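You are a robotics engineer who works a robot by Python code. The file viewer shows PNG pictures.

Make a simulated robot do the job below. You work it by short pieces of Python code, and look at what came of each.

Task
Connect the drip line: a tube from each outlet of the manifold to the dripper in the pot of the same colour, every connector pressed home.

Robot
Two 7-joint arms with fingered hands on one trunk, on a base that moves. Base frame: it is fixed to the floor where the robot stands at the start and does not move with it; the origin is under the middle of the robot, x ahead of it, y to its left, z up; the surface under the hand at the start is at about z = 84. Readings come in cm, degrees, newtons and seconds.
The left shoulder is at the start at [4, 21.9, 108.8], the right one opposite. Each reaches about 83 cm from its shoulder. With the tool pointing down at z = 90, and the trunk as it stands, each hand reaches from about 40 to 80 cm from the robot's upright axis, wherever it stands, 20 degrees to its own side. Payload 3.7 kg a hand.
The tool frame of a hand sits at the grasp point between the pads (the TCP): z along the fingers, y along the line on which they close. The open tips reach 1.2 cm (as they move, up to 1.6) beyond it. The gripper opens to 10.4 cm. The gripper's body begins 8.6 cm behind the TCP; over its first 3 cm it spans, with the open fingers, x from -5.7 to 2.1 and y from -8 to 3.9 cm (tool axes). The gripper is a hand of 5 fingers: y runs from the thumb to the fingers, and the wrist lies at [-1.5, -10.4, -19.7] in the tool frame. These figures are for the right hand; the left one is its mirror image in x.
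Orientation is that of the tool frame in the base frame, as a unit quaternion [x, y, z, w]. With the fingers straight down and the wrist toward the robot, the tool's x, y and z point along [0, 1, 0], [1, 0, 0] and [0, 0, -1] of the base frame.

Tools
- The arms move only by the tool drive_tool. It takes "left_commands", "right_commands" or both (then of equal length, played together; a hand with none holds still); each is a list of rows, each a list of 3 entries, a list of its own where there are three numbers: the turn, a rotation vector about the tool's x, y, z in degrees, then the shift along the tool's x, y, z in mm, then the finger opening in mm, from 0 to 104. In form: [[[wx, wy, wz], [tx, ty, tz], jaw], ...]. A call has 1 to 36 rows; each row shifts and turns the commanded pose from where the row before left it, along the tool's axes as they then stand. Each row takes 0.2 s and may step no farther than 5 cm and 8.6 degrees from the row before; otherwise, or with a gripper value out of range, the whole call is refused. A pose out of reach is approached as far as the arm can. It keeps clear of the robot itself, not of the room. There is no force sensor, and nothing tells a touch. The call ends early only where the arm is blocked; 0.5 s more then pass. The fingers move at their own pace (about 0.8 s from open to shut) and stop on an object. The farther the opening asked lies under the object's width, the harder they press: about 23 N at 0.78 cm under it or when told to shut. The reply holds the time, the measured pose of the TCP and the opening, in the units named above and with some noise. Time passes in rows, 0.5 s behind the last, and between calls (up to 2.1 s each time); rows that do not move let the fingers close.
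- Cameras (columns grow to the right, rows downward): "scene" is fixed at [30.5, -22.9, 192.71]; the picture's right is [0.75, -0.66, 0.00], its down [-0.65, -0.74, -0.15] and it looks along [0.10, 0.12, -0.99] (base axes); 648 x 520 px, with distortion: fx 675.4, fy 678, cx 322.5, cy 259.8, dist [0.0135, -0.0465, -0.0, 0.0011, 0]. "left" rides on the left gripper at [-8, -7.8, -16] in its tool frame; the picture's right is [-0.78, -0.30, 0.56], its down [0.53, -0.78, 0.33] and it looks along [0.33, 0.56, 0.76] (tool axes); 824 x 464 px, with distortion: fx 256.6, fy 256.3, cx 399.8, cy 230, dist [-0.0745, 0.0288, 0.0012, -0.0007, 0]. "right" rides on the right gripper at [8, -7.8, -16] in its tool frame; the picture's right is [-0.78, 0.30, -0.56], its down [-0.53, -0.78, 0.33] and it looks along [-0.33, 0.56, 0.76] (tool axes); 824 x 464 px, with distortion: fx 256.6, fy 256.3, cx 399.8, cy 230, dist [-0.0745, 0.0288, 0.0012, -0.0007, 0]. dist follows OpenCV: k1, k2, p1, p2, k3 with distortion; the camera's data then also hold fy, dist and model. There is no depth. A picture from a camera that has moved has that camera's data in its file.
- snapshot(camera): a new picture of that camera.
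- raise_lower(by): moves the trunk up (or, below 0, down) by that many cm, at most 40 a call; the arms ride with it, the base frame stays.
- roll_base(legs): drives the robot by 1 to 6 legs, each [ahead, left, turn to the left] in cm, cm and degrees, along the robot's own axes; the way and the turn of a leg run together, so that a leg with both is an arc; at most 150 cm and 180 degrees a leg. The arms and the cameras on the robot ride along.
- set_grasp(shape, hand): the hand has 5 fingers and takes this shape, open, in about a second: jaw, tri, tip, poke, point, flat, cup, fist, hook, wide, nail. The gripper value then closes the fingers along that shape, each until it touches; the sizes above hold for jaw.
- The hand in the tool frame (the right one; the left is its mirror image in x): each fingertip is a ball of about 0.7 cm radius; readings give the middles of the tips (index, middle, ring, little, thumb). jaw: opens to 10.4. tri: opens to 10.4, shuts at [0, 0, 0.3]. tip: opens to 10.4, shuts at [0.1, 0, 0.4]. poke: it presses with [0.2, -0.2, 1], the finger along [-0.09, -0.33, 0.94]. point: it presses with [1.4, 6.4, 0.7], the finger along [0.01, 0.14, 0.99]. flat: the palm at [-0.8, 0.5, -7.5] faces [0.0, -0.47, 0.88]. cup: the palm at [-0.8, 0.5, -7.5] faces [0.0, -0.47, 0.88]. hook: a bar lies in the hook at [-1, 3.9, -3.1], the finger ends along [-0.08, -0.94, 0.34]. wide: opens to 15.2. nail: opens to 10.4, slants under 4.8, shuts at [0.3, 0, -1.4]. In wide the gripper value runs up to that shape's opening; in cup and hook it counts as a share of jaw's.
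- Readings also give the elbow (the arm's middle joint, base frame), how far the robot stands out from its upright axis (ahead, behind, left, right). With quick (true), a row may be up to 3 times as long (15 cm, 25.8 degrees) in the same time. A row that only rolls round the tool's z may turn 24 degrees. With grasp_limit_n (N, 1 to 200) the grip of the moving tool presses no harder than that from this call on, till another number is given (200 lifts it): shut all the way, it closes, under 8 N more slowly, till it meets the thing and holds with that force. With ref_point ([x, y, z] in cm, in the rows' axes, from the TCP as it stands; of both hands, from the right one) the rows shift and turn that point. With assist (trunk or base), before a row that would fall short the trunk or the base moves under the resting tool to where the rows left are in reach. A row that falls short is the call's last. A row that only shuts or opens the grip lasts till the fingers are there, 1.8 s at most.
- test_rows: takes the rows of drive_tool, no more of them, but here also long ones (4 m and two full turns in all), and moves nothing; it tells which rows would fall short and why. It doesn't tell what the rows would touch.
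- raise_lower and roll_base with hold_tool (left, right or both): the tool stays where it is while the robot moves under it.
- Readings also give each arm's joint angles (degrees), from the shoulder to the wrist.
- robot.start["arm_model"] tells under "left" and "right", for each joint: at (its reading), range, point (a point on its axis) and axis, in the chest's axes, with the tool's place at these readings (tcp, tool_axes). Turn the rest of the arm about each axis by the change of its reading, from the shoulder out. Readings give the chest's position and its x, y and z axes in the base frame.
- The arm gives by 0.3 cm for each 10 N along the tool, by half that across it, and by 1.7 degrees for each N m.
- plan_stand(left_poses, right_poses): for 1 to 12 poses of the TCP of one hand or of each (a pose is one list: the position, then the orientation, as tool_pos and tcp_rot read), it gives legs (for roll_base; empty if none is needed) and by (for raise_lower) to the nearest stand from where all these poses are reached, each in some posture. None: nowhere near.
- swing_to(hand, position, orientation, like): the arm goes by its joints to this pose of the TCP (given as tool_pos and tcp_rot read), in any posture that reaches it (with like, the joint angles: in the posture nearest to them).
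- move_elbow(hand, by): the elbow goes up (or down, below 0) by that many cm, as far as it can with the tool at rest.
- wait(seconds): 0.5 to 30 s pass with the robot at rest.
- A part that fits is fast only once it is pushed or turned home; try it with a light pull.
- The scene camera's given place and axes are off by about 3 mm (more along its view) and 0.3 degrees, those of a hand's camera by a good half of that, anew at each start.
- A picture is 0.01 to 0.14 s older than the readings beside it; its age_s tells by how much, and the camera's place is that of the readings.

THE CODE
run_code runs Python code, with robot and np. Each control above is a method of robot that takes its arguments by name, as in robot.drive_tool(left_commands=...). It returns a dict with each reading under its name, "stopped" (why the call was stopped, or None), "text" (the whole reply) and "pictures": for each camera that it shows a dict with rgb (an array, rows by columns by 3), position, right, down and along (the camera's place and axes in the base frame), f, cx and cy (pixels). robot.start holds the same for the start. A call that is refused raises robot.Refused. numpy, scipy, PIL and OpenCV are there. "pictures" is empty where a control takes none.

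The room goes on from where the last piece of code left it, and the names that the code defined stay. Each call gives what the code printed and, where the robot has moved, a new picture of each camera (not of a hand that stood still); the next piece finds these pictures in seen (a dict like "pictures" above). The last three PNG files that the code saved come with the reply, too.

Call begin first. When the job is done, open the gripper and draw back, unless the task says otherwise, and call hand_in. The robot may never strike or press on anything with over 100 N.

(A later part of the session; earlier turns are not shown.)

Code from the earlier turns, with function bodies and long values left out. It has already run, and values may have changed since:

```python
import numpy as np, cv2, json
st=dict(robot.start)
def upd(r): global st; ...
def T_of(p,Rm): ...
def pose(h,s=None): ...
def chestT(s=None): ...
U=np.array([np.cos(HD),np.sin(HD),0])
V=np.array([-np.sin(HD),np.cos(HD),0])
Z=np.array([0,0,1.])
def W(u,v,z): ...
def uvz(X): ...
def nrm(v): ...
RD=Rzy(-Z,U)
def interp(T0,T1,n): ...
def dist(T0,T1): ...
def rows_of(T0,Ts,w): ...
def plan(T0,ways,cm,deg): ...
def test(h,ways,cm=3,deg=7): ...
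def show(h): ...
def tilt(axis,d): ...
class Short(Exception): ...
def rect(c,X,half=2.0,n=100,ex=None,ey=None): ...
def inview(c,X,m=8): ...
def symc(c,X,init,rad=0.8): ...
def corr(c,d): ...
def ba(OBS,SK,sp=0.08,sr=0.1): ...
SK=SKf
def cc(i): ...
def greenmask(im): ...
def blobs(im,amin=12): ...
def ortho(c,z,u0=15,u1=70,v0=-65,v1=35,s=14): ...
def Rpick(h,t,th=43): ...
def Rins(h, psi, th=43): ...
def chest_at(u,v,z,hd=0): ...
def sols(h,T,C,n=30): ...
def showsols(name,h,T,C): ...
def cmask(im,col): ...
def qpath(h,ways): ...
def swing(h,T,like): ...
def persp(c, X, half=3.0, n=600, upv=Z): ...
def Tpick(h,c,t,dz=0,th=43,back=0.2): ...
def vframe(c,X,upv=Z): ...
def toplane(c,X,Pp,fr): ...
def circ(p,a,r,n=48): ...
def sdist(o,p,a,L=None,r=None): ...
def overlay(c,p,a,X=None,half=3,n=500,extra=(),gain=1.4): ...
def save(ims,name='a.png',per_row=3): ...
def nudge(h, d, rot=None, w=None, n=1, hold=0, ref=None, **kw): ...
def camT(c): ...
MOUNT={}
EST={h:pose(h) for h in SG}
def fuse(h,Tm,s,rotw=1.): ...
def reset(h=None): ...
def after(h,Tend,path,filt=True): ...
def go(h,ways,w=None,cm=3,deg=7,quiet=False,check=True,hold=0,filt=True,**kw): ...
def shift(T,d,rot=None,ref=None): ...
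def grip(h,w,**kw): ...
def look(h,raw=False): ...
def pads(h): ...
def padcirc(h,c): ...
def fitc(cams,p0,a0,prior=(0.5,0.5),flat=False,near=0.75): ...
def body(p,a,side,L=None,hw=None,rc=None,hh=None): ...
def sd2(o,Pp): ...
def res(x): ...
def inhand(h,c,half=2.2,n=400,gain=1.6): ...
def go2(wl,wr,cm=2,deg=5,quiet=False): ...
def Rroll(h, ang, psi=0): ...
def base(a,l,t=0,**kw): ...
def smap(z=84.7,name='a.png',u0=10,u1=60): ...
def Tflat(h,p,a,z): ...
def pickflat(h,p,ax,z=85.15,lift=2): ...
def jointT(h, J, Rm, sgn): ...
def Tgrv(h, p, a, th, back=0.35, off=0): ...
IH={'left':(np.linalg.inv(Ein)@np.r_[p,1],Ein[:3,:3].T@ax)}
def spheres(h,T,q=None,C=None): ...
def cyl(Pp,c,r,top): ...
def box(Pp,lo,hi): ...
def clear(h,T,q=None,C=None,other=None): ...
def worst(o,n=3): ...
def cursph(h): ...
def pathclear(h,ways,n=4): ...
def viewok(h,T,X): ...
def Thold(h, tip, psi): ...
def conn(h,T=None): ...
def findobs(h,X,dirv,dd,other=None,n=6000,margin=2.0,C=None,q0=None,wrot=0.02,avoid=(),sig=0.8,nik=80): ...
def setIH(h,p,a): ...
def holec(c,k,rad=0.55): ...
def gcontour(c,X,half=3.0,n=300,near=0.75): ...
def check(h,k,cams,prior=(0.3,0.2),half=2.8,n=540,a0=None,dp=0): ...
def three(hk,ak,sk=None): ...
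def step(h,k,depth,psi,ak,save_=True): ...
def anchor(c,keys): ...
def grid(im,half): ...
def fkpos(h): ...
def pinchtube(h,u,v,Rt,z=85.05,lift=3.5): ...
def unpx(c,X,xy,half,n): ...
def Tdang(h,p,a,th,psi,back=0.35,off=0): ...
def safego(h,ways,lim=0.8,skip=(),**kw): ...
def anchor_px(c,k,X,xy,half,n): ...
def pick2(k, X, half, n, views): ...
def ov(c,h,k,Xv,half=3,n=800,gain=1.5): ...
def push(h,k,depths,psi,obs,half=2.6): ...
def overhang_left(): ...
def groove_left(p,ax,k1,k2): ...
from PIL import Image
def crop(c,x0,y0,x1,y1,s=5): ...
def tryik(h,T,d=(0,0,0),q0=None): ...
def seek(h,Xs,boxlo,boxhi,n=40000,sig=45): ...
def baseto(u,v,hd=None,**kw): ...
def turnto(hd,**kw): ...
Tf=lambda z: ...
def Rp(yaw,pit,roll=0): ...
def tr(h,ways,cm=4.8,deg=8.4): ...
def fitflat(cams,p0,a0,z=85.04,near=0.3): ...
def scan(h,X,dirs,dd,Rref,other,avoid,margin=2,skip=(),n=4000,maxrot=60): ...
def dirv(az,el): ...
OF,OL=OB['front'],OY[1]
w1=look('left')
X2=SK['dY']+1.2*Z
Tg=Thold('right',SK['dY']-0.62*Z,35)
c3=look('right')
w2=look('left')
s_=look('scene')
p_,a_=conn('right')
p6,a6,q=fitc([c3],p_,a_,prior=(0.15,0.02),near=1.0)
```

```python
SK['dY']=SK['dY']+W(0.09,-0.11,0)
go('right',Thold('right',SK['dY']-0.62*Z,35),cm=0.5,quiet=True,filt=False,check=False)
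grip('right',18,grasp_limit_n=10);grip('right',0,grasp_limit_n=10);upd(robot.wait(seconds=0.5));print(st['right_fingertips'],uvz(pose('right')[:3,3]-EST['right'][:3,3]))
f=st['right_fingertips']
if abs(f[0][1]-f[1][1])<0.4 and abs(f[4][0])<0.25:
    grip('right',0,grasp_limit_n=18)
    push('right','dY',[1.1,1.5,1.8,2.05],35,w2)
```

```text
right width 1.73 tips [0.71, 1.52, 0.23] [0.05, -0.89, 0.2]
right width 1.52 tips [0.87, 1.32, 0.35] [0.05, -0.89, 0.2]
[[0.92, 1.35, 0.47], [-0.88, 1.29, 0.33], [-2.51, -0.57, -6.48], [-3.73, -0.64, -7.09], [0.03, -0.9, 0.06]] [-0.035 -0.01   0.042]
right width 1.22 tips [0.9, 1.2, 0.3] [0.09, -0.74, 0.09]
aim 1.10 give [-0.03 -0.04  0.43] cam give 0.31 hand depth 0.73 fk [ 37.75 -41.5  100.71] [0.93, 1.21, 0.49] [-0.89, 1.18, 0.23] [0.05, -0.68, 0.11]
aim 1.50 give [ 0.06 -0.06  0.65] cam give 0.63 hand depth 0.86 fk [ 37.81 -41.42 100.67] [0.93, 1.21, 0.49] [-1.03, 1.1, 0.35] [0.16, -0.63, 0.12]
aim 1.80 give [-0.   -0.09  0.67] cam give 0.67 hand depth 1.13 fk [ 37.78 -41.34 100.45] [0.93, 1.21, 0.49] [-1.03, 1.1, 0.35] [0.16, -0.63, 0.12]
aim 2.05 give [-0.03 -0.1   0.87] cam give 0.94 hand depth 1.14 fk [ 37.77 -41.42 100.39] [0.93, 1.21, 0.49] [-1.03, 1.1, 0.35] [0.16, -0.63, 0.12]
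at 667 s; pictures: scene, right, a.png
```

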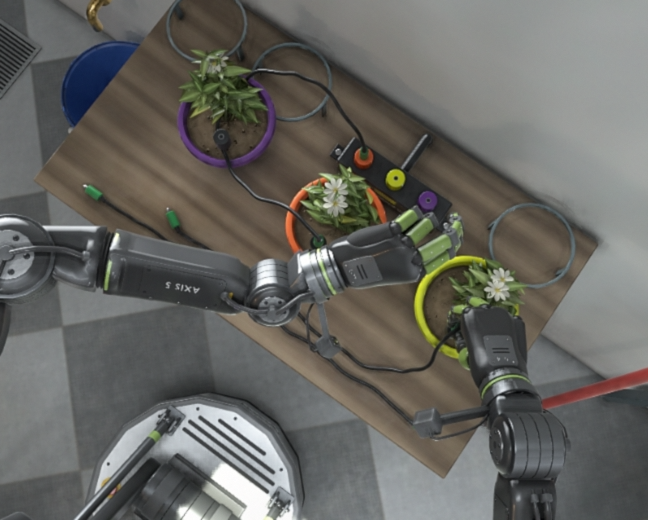

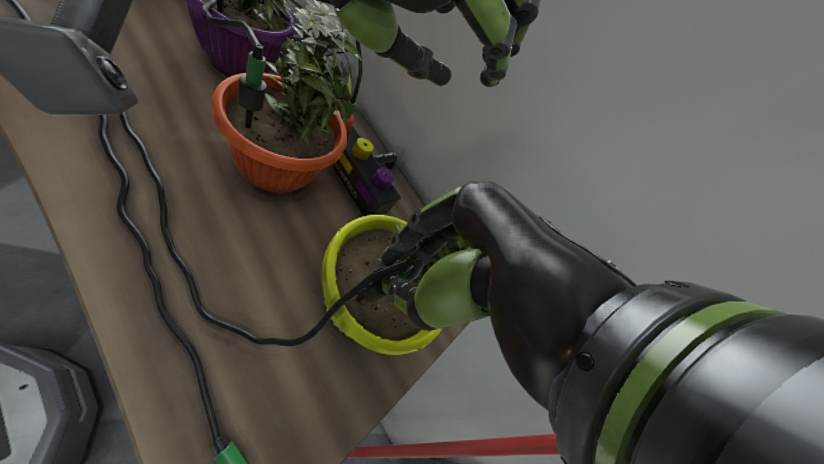

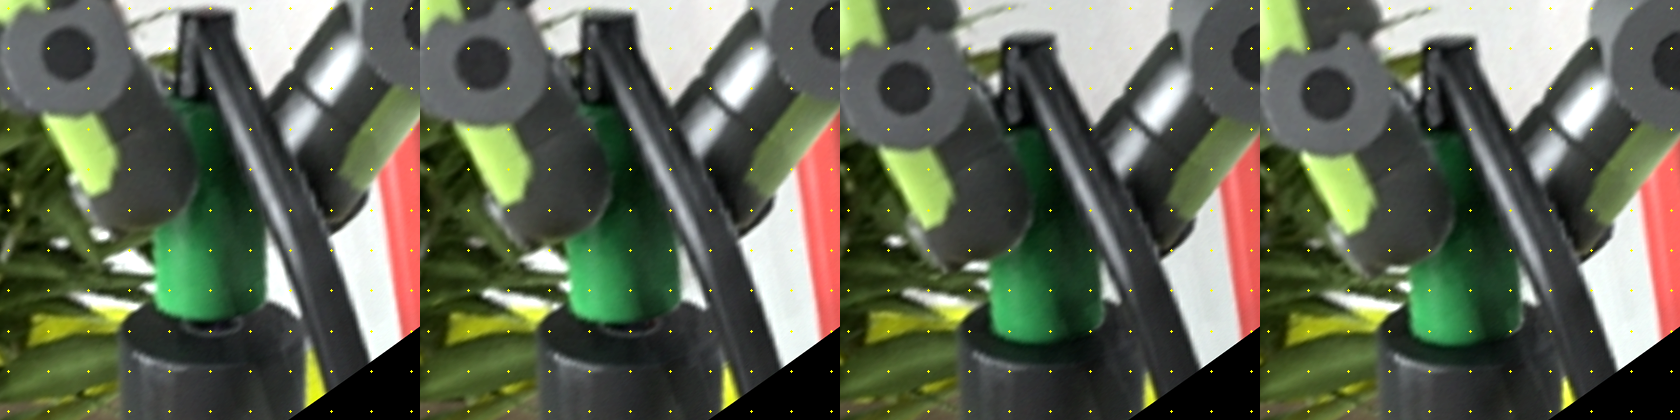

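```python
push('right','dY',[1.15,0.85,1.95,1.15],35,w2)
grip('right',24,grasp_limit_n=200)
T0=EST['right'];side=nrm(T0[:3,0]*[1,1,0])
go('right',[shift(T0,-2.5*side+1.0*Z),shift(T0,-5*side+8*Z)],cm=1.2)
w3=look('left');go('left',[shift(OF,W(0,0,4)),OF],quiet=True);w4=look('left');s_=look('scene')
save([overlay(c,None,None,X=X2,half=3,n=540,gain=1.7) for c in (w3,w4,s_)],'b.png')
```

```text
aim 1.15 give [-0.02 -0.11  0.04] cam give 0.14 hand depth 1.06 fk [ 37.72 -41.44 100.4 ] [0.93, 1.21, 0.49] [-1.03, 1.1, 0.35] [0.16, -0.63, 0.12]
aim 0.85 give [-0.01 -0.14 -0.17] cam give -0.14 hand depth 1.00 fk [ 37.67 -41.54 100.37] [0.93, 1.21, 0.49] [-1.03, 1.1, 0.35] [0.12, -0.71, 0.07]
aim 1.95 give [0.   0.02 0.93] cam give 0.75 hand depth 1.11 fk [ 37.8  -41.37 100.43] [0.93, 1.21, 0.49] [-0.86, 1.09, 0.31] [0.04, -0.6, 0.2]
aim 1.15 give [-0.02 -0.    0.18] cam give 0.20 hand depth 0.96 fk [ 37.66 -41.56 100.39] [0.93, 1.21, 0.49] [-1.0, 1.24, 0.4] [0.04, -0.6, 0.2]
right width 2.54 tips [0.85, 1.82, 0.45] [0.01, -2.04, 0.29]
meas-aim [ 0.004 -0.017  0.002] right uvz [ 40.713 -45.499 108.17 ] w 2.51 q [75.0, 41.8, -52.8, 72.8, 82.9, -70.3, -9.8] elb [  6.139 -64.656 116.22 ]
at 678 s; pictures: scene, right, left, a.png, b.png
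```

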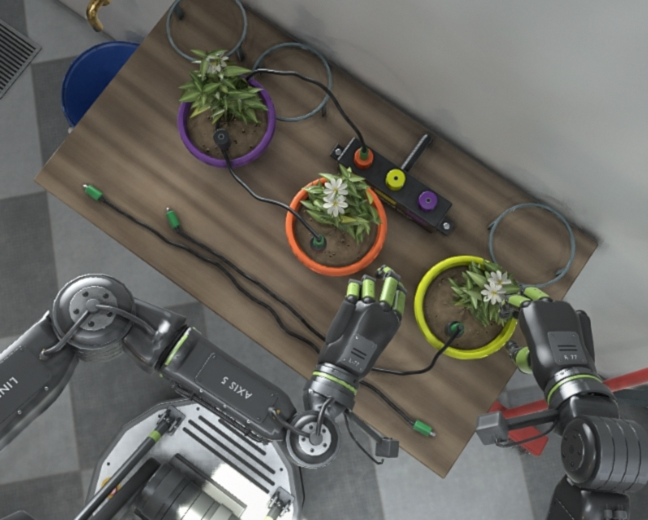

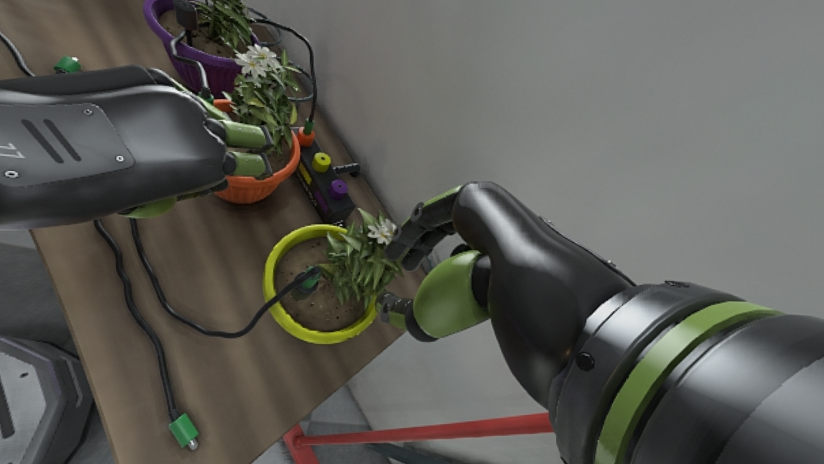

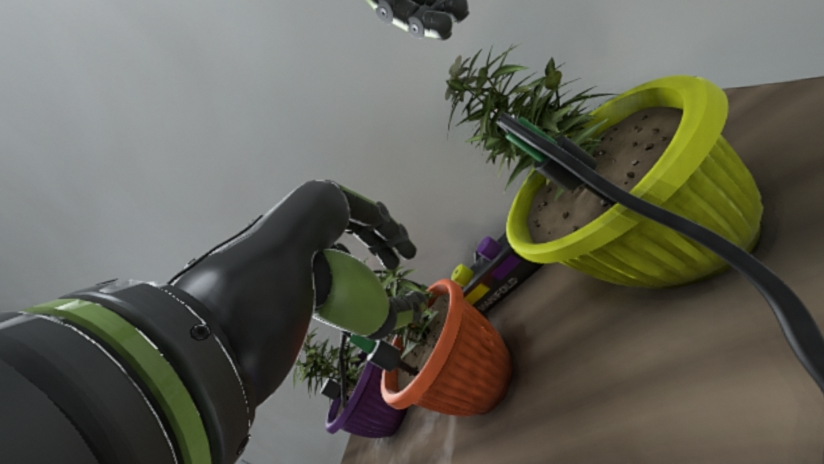

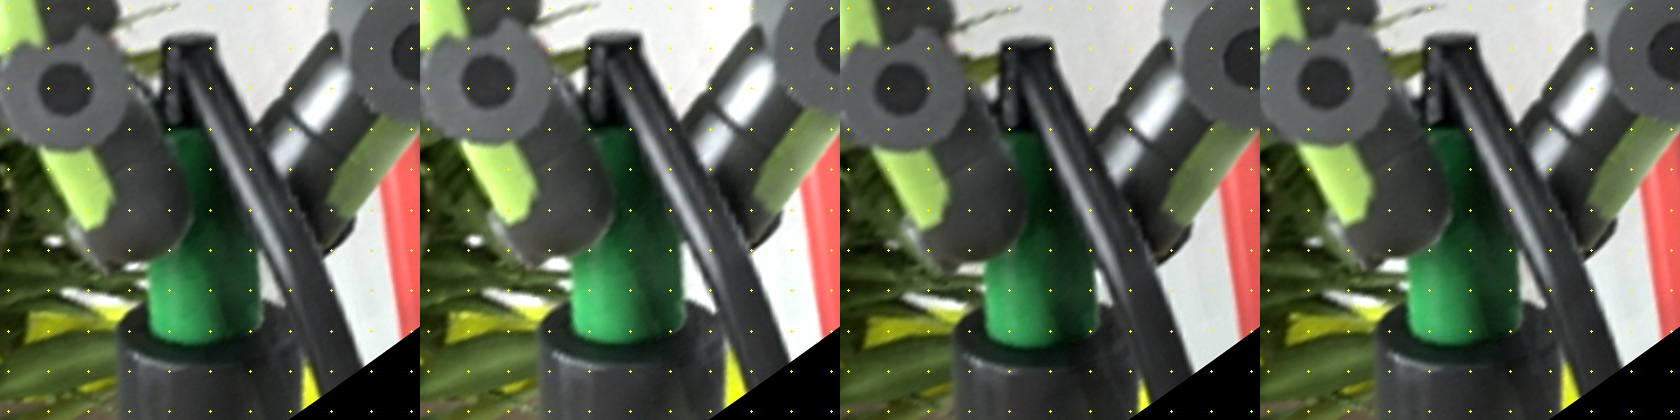

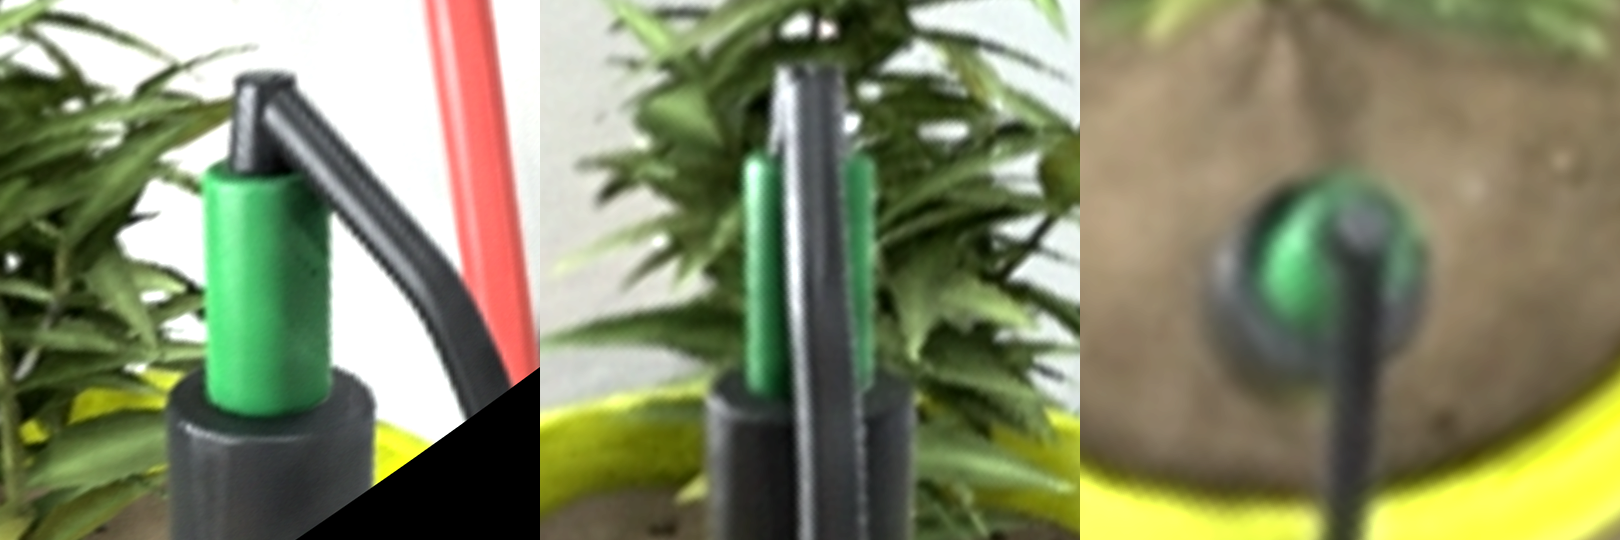

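```python
safego('left',[shift(OF,W(-2,0,10)),T_of(W(27,-10,112),Rp(0,10)),T_of(W(25,5,104),RD)],skip=('plO','plY'))
safego('right',[T_of(W(30,-50,114),Rroll('right',10,0))],skip=('plO','plY'))
baseto(-18,-11)
s_=smap(name='a.png',u0=15,u1=60)
p,ax,q=fitflat([s_],W(24.3,17.7,85.04),V);print(uvz(p),uvz(ax),q)
```

```text
True [('potO', 6.8), ('dO', 8.3), ('potY', 8.4), ('arm', 9.9)] [ 53.  62. -41. 122.  56. -86.  47.]
meas-aim [-0.049  0.065 -0.02 ] left uvz [ 24.951   5.065 103.98 ] w 2.37 q [56.3, 63.7, -45.1, 121.9, 56.8, -84.6, 48.0] elb [ -4.475  27.092 114.14 ]
True [('dY', 9.9), ('potY', 13.0), ('bench2', 19.2), ('rings', 20.7)] [ 79.  60. -53. 105.  73. -84.  43.]
meas-aim [-0.05  -0.056 -0.09 ] right uvz [ 29.95  -50.056 113.91 ] w 2.51 q [78.3, 60.3, -52.7, 105.1, 73.0, -83.7, 42.9] elb [ -0.752 -71.323 119.99 ]
chest [-17.928 -10.993 121.86 ] [-15.24, -14.83, 13.7]
[24.246 18.009 85.039] [-0.024  1.     0.   ] [0.035]
at 687 s; pictures: scene, right, left, a.png
```

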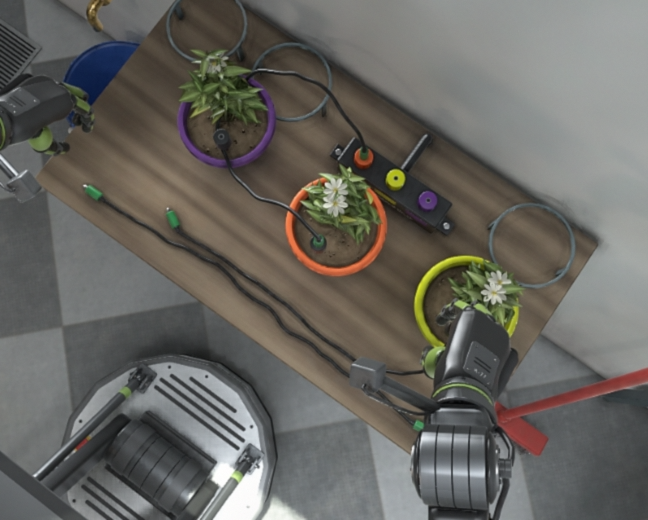

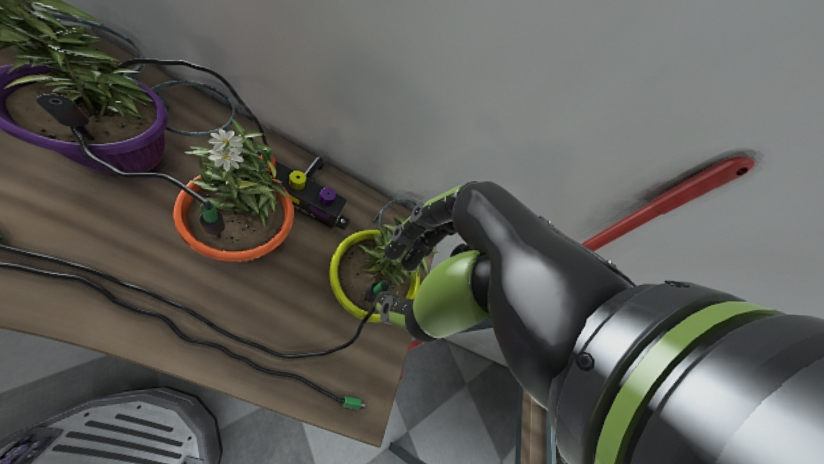

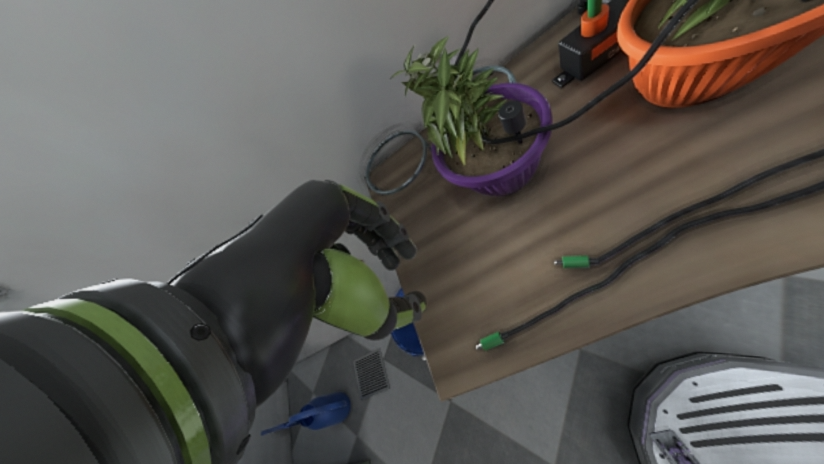

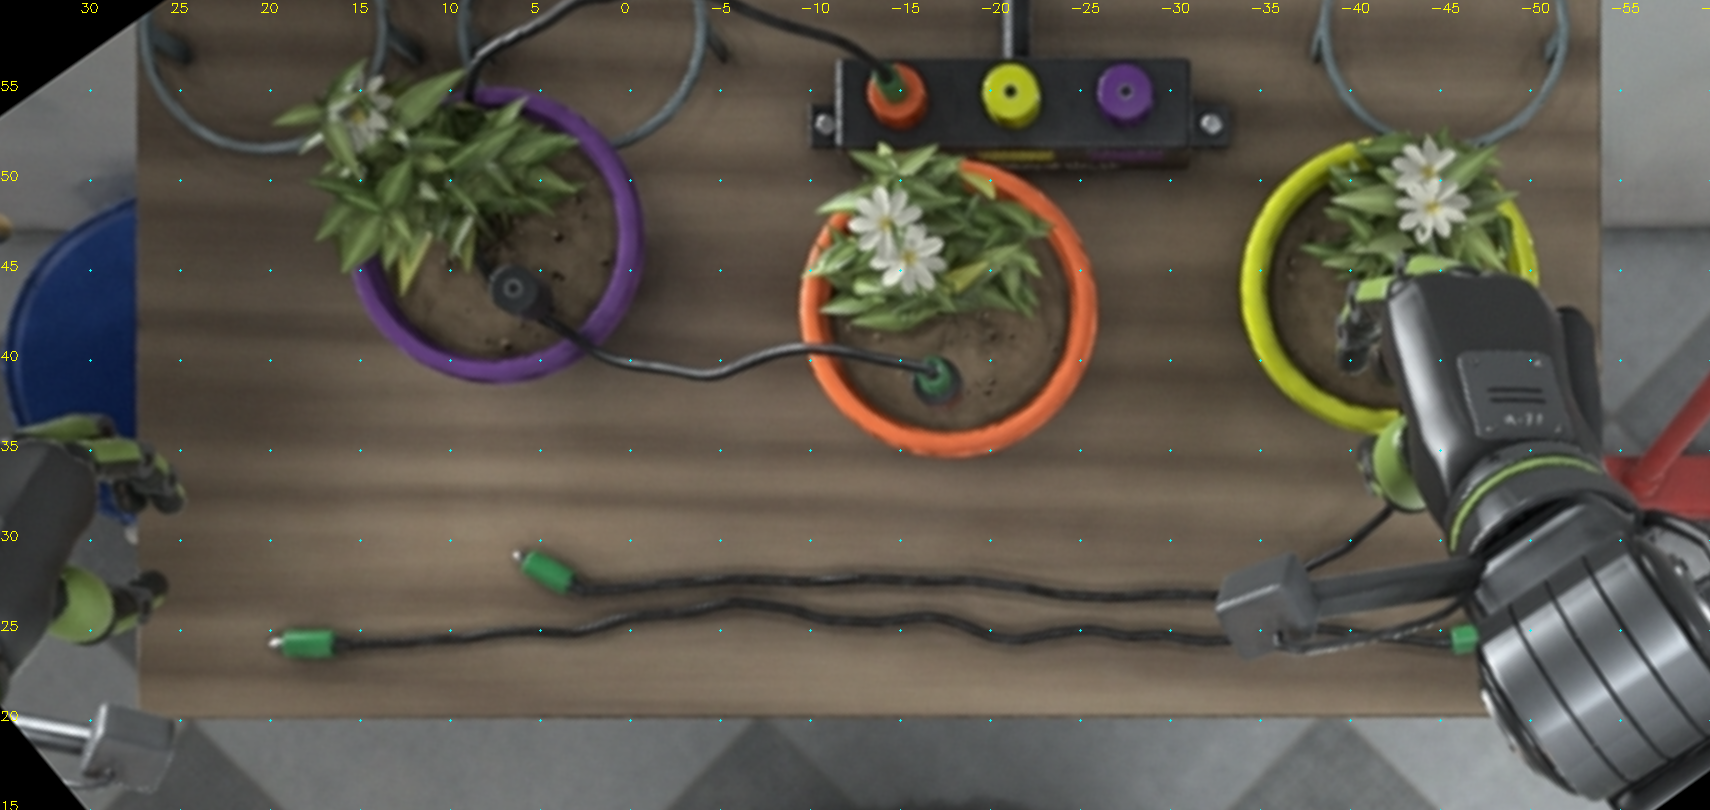

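```python
safego('left',Tflat('left',p,ax,91),w=24);k1=look('left')
p,ax,q=fitflat([k1],p,ax);print(uvz(p),uvz(ax),q)
go('left',Tflat('left',p,ax,86.8),cm=1.5,quiet=True);k2=look('left')
p,ax,q=fitflat([k2],p,ax);print(uvz(p),uvz(ax),q)
pickflat('left',p,ax,z=85.12)
Image.open('a.png').save('b.png')
f=st['left_fingertips']
if st['left_width']>0.4:
    p,ax,k1,k2=overhang_left()
    smap(name='c.png',u0=15,u1=60)
```

```text
True [('table', 5.5), ('plP', 11.7), ('potP', 12.2), ('dP', 16.1)] [ 35.  71. -52. 126.  37. -65.  59.]
meas-aim [-0.062 -0.166  0.04 ] left uvz [24.184 17.844 91.04 ] w 2.37 q [34.4, 71.2, -51.1, 126.7, 37.5, -65.7, 58.9] elb [ -6.645  40.364 112.94 ]
[24.158 17.549 85.032] [-0.009  1.     0.   ] [0.019]
[24.108 17.37  85.033] [0.022 1.    0.   ] [0.029]
meas-aim [-0.039 -0.002  0.1  ] left uvz [24.069 17.367 85.22 ] w 2.37 q [28.5, 67.8, -54.3, 121.1, 29.4, -58.3, 58.7] elb [ -6.698  39.636 110.83 ]
left width 0.61 tips [-0.85, 1.2, 0.49] [0.0, -1.48, 0.39]
meas-aim [ 0.003  0.173 -0.02 ] left uvz [24.111 17.542 87.1  ] w 0.78 q [30.0, 69.1, -53.1, 123.3, 32.2, -60.3, 58.0] elb [ -6.964  39.896 111.67 ]
[[-1.0, 1.11, 0.41], [0.98, 1.13, 0.41], [2.48, -0.54, -6.51], [3.68, -0.61, -6.99], [0.01, -1.35, 0.4]]
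meas-aim [ 0.08  -0.097  0.1  ] left uvz [33.08  32.503 87.4  ] w 0.78 q [40.1, 70.9, -53.7, 90.9, 60.7, -43.2, 23.4] elb [ -5.556  40.101 113.67 ]
meas-aim [0.016 0.038 0.046] left uvz [33.016 32.961 84.41 ] w 0.78 q [36.0, 69.0, -52.1, 80.0, 84.6, -35.5, 5.1] elb [ -5.759  39.903 112.35 ]
left width 2.81 tips [-0.83, 2.12, 0.43] [0.0, -2.34, 0.29]
meas-aim [ 0.091 -0.136 -0.09 ] left uvz [33.091 35.864 88.91 ] w 2.81 q [40.8, 73.0, -52.1, 87.1, 68.3, -43.5, 15.2] elb [ -6.243  40.751 114.45 ]
[33.832 32.923 83.459] [-0.007  0.936  0.351] [0.033, 0.034, 0.077]
at 706 s; pictures: scene, left, b.png, a.png, c.png
```

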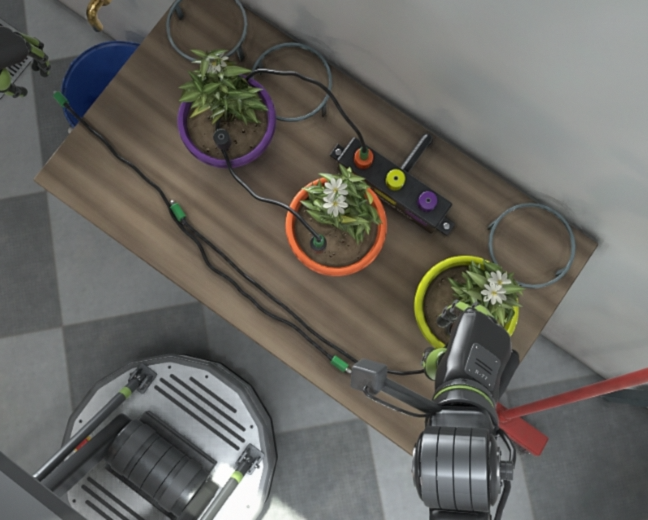

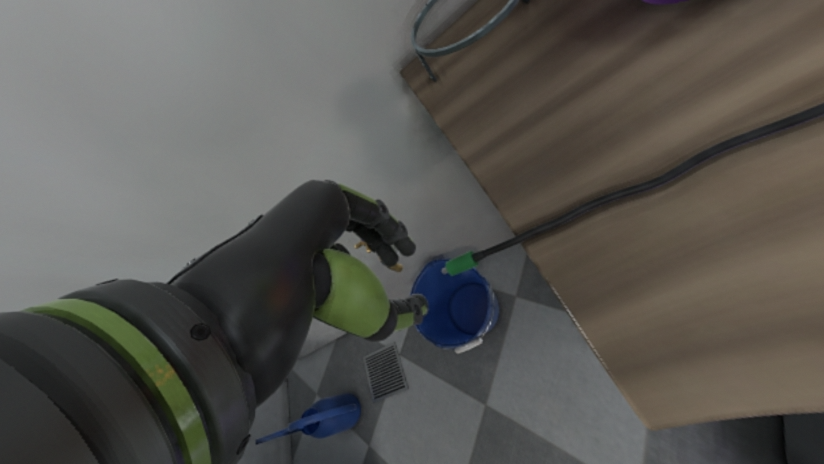

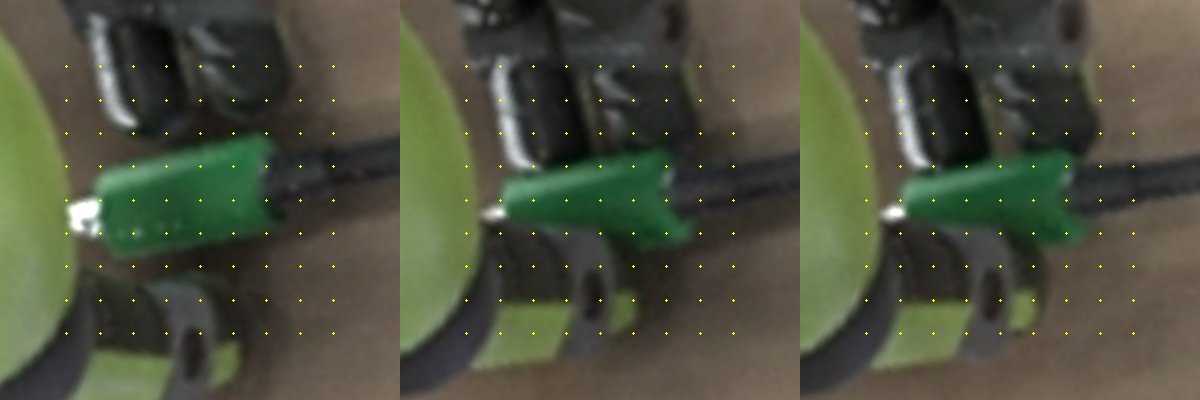

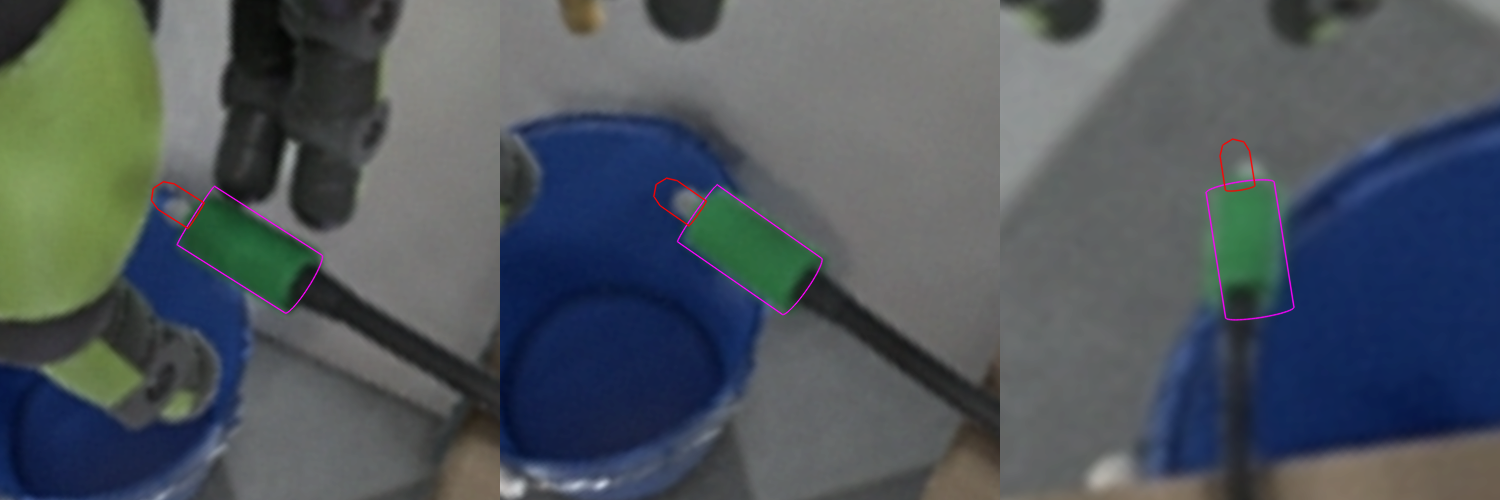

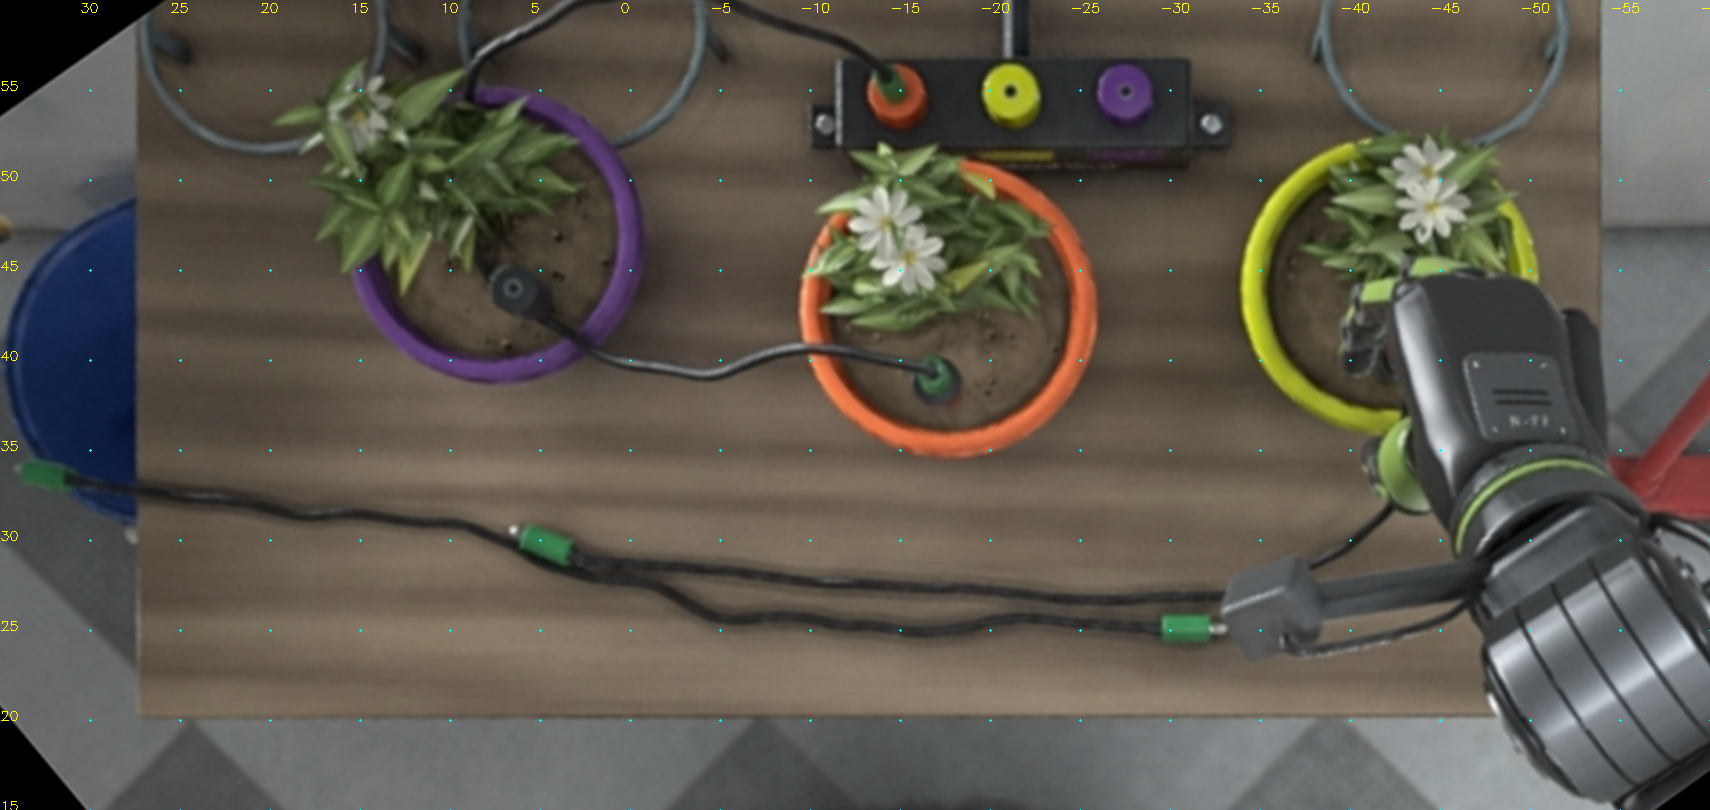

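```python
go('left',T_of(W(33,34,89.5),Rroll('left',-35)));k3=look('left')
p,ax,q=fitc([k1,k2,k3],W(33.7,32.8,83.7),nrm(V-0.2*Z+0.1*U),prior=(1,0.3));print(uvz(p),uvz(ax),q)
save([overlay(k,p,ax,half=4) for k in (k1,k2,k3)])
pL,aL=p,ax
IH['left']=(np.array([0.15,0.1,0.63]),np.array([0.5,0,0.866]))
C0=chestT()
for psi in (-30,-10,10):
    T=Thold('left',SK['dP']+0.8*Z,psi);ok,m,q_=tryik('left',T);print(psi,ok,m,q_,worst(clear('left',T,q_,C0),4))
TdP=Thold('left',SK['dP']+0.8*Z,-10);oth=spheres('left',TdP,tryik('left',TdP)[2],C0)
Xv=SK['dP']+0.5*Z
av=[(37,-19,101,2.5),(37.5,-14,101,2.5),(37,-9,99,2.5),(37,-4,96,2)]+[t+(2,) for t in [(41,0,108),(39,-5,110),(37,-11,106),(35,-16,98),(32,-20,90)]]
OP={}
for az,el in ((0,17),(-35,22),(35,20),(55,22)):
    print(az,end=' ');OP[az]=findobs('right',Xv,dirv(az,el),18,other=oth,avoid=av,n=9000)
```

```text
meas-aim [-0.088 -0.068  0.02 ] left uvz [32.912 33.932 89.52 ] w 2.81 q [44.7, 64.1, -60.7, 101.9, 19.7, -70.5, 35.2] elb [ -2.58   38.496 111.52 ]
[33.886 32.923 83.257] [ 0.133  0.989 -0.068] [0.015, 0.045, 0.019]
-30 True 32.0 [ 52.  31. -44. 103.  28. -83.  86.] [('plP', -3.5), ('dP', 2.1), ('potP', 5.6), ('plO', 13.4)]
-10 True 45.0 [ 54.  36. -43.  98.  47. -70.  63.] [('plP', -3.7), ('dP', 2.1), ('potP', 5.6), ('plO', 13.4)]
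10 True 50.0 [ 58.  37. -45.  86.  69. -65.  34.] [('plP', -3.7), ('dP', 2.1), ('potP', 5.6), ('plO', 12.9)]
0 obs tcp [34.9 -6.2 90.7] cam [ 23.9   2.3 104.4] z [ 0.68  0.15 -0.72] y [ 0.53 -0.78  0.34] px [219. 171.] [('potO', 2.8), ('table', 4.8), ('plO', 5.6)] [  47.    0.  -82.   86.  -22. -103.  134.]
-35 obs tcp [28.6  1.2 89.8] cam [ 27.3  -8.2 106.8] z [-0.39  0.73 -0.57] y [ 0.92  0.34 -0.2 ] px [441.  47.] [('potO', 3.4), ('table', 3.4), ('potP', 3.5)] [ 49.  19. -67.  84.  72. -39.  52.]
35 obs tcp [31.2  1.3 90.1] cam [ 26.4  10.7 106.5] z [-0.02  0.03 -1.  ] y [ 0.96 -0.29 -0.03] px [466.  98.] [('potP', 2.3), ('arm', 2.3), ('dP', 4.3)] [ 67.  -8. -84.  74.  30. -95.  96.]
55 none 41
at 707 s; pictures: scene, left, a.png
```

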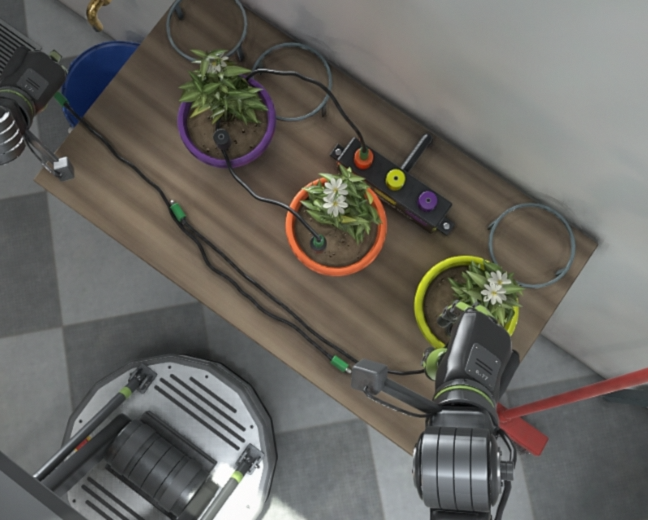

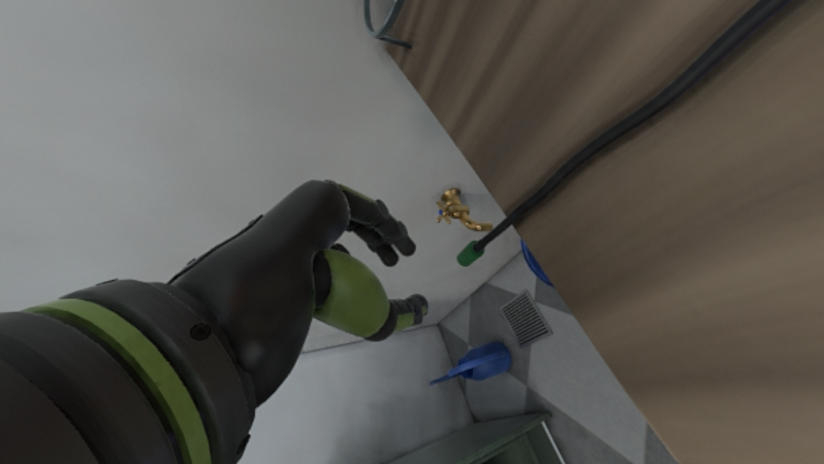

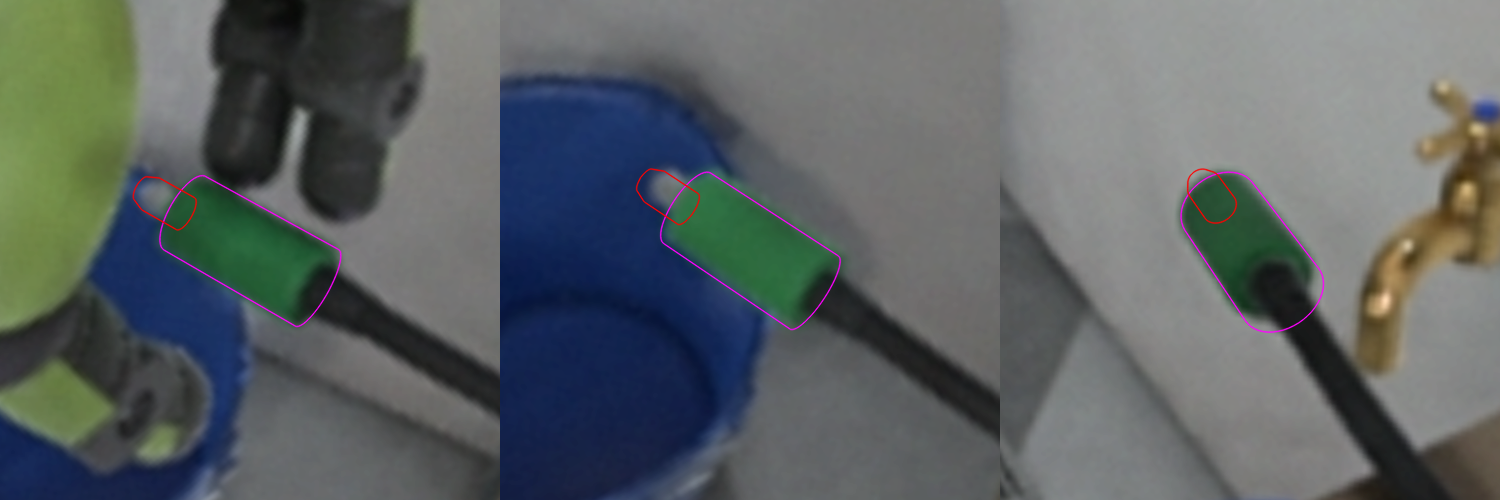

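```python
OS=scan('right',Xv,[dirv(a,e) for a,e in ((-45,24),(-40,22),(12,20),(20,22))],19,OP[-35][:3,:3],oth,av,maxrot=80,margin=2.5)
```

```text
[-0.65 -0.65  0.41] tcp [28.6  1.3 90.3] cam [ 28.   -9.5 106.6] px [405.  49.] m 3.3 rot 9 [ 46.  20. -66.  86.  71. -37.  59.]
[-0.71 -0.6   0.37] tcp [29.9  1.  89.6] cam [ 27.9  -9.  106.3] px [385.  59.] m 2.9 rot 11 [ 47.  20. -67.  87.  61. -36.  69.]
[-0.92  0.2   0.34] tcp [29.6 -1.6 89.7] cam [ 24.3   5.6 107. ] px [353.  53.] m 3.9 rot 62 [  59.    0.  -83.   90.   18. -100.  116.]
[-0.87  0.32  0.37] tcp [30.4 -0.6 90.1] cam [ 23.9   7.7 106.6] px [347.  80.] m 3.8 rot 69 [  58.   -5.  -85.   86.   10. -105.  121.]
at 707 s; pictures: none, as the robot has not moved
```

```python
PR,PF=OS[0],OS[2]
safego('right',[T_of(W(24,-25,112),RD),shift(PR,W(-5,-3,8)),PR],skip=('plO','plY','plP'));v1=look('right')
safego('right',[PF],skip=('plO','plY','plP'));v2=look('right')
PARK=shift(PF,W(-9,-3,6));safego('right',[PARK],skip=('plO','plY','plP'))
save([overlay(c,None,None,X=Xv,half=3,n=500,gain=1.7,extra=[circ(SK['dP'],Z,0.35),circ(SK['dP'],Z,1.15)]) for c in (v1,v2,look('scene'))])
```

```text
True [('potO', 3.4), ('table', 3.5), ('potP', 3.9), ('dO', 4.0)] [ 44.  19. -63.  86.  70. -39.  58.]
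meas-aim [ 0.235 -0.236 -0.314] right uvz [28.852  1.035 89.95 ] w 2.51 q [45.3, 19.3, -64.3, 85.0, 71.7, -38.0, 56.7] elb [  8.022 -41.819 100.86 ]
True [('table', 3.5), ('potP', 4.1), ('potO', 4.2), ('dO', 5.4)] [  54.   -1.  -77.   90.   11. -101.  110.]
meas-aim [-0.144 -0.107  0.036] right uvz [29.484 -1.67  89.69 ] w 2.51 q [53.3, -0.7, -76.3, 91.0, 10.6, -102.1, 109.6] elb [ 11.442 -31.    103.39 ]
True [('table', 4.9), ('potP', 7.4), ('potO', 8.4), ('dP', 9.6)] [  72.    4.  -92.  115.   35. -114.  136.]
meas-aim [-0.054 -0.044 -0.024] right uvz [20.574 -4.607 95.63 ] w 2.51 q [70.8, 4.0, -90.3, 115.3, 33.4, -115.3, 134.4] elb [ 16.006 -33.184 111.55 ]
at 716 s; pictures: scene, right, a.png
```

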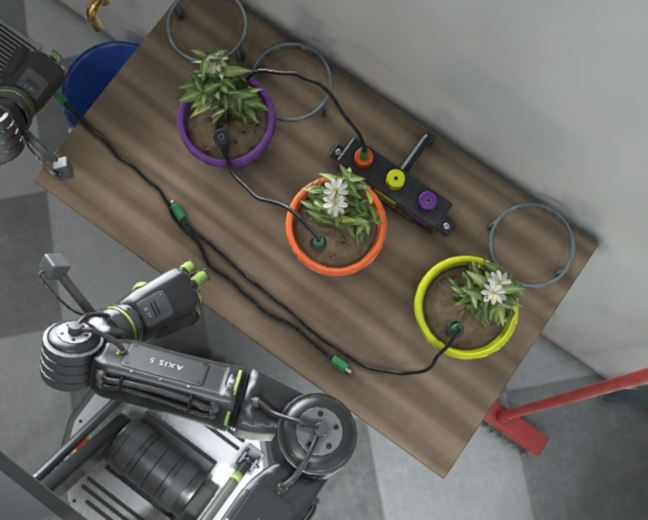

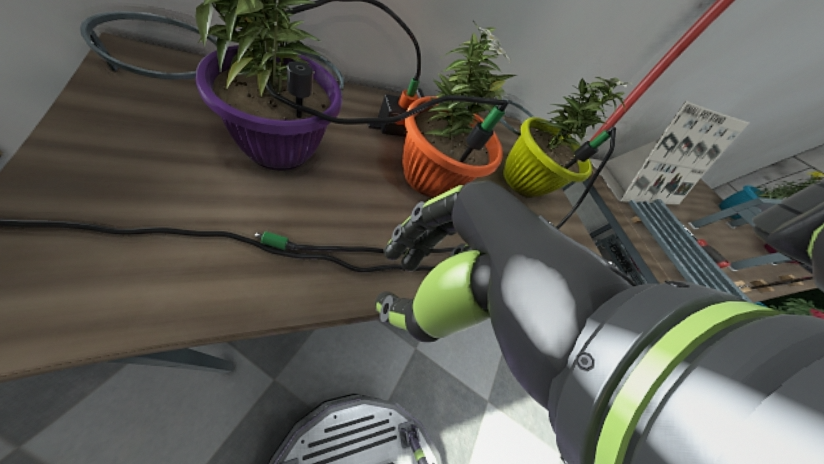

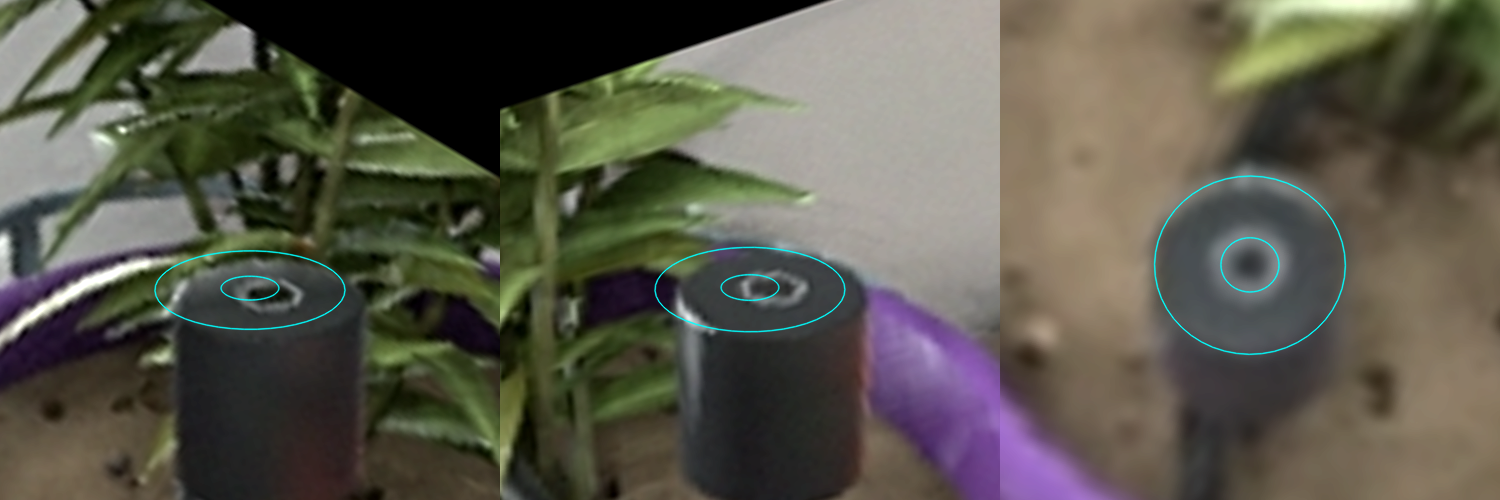

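```python
def tiltcam(h,T,deg,back=0):
    Tc=T@MOUNT[h];T1=shift(T,-back*nrm(Tc[:3,2]*[1,1,0]),rot=Tc[:3,0]*deg,ref=Tc[:3,3]);return T1
PR2,PF2=tiltcam('right',PR,7,1),tiltcam('right',PF,6,1)
for T in (PR2,PF2): print(viewok('right',T,Xv),worst(clear('right',T,None,None,oth)),tryik('right',T))
p,ax=groove_left(pL,nrm(aL-0.1*Z),k1,k3)
```

```text
(np.True_, (np.float64(395.7067532907901), np.float64(90.64314629066317))) [('potO', 2.8), ('potP', 3.0), ('dO', 4.1)] (True, 43.0, array([  71.,   23., -104.,   86.,   51.,   -6.,  104.]))
(np.True_, (np.float64(364.4647090803978), np.float64(86.58056660414766))) [('arm', 4.4), ('potP', 4.6), ('table', 4.8)] (True, 20.0, array([ 71.,  -0., -96.,  90.,  25., -95., 126.]))
cam [23.714 16.498 89.104]
meas-aim [ 0.005  0.047 -0.062] left uvz [33.79  32.969 86.95 ] w 2.81 q [41.8, 60.1, -64.4, 100.7, 6.6, -69.6, 32.2] elb [ -2.13   37.379 109.35 ]
[33.717 32.848 83.614] [ 0.234  0.939 -0.253] [0.017, 0.032, 0.027]
meas-aim [-0.157  0.055 -0.117] left uvz [33.387 32.624 84.82 ] w 2.81 q [39.3, 63.4, -64.3, 100.4, 9.1, -58.3, 32.0] elb [ -3.74  38.55 110.19]
[33.749 32.849 83.604] [ 0.241  0.936 -0.258] [0.022, 0.028, 0.033]
meas-aim [-0.064 -0.008  0.008] left uvz [33.448 32.321 83.97 ] w 2.81 q [38.6, 62.4, -64.6, 99.4, 8.0, -57.5, 32.5] elb [ -3.47   38.135 109.36 ]
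last view [-0.058 -0.051 -0.242] [0.019]
at 720 s; pictures: scene, left, a.png
```

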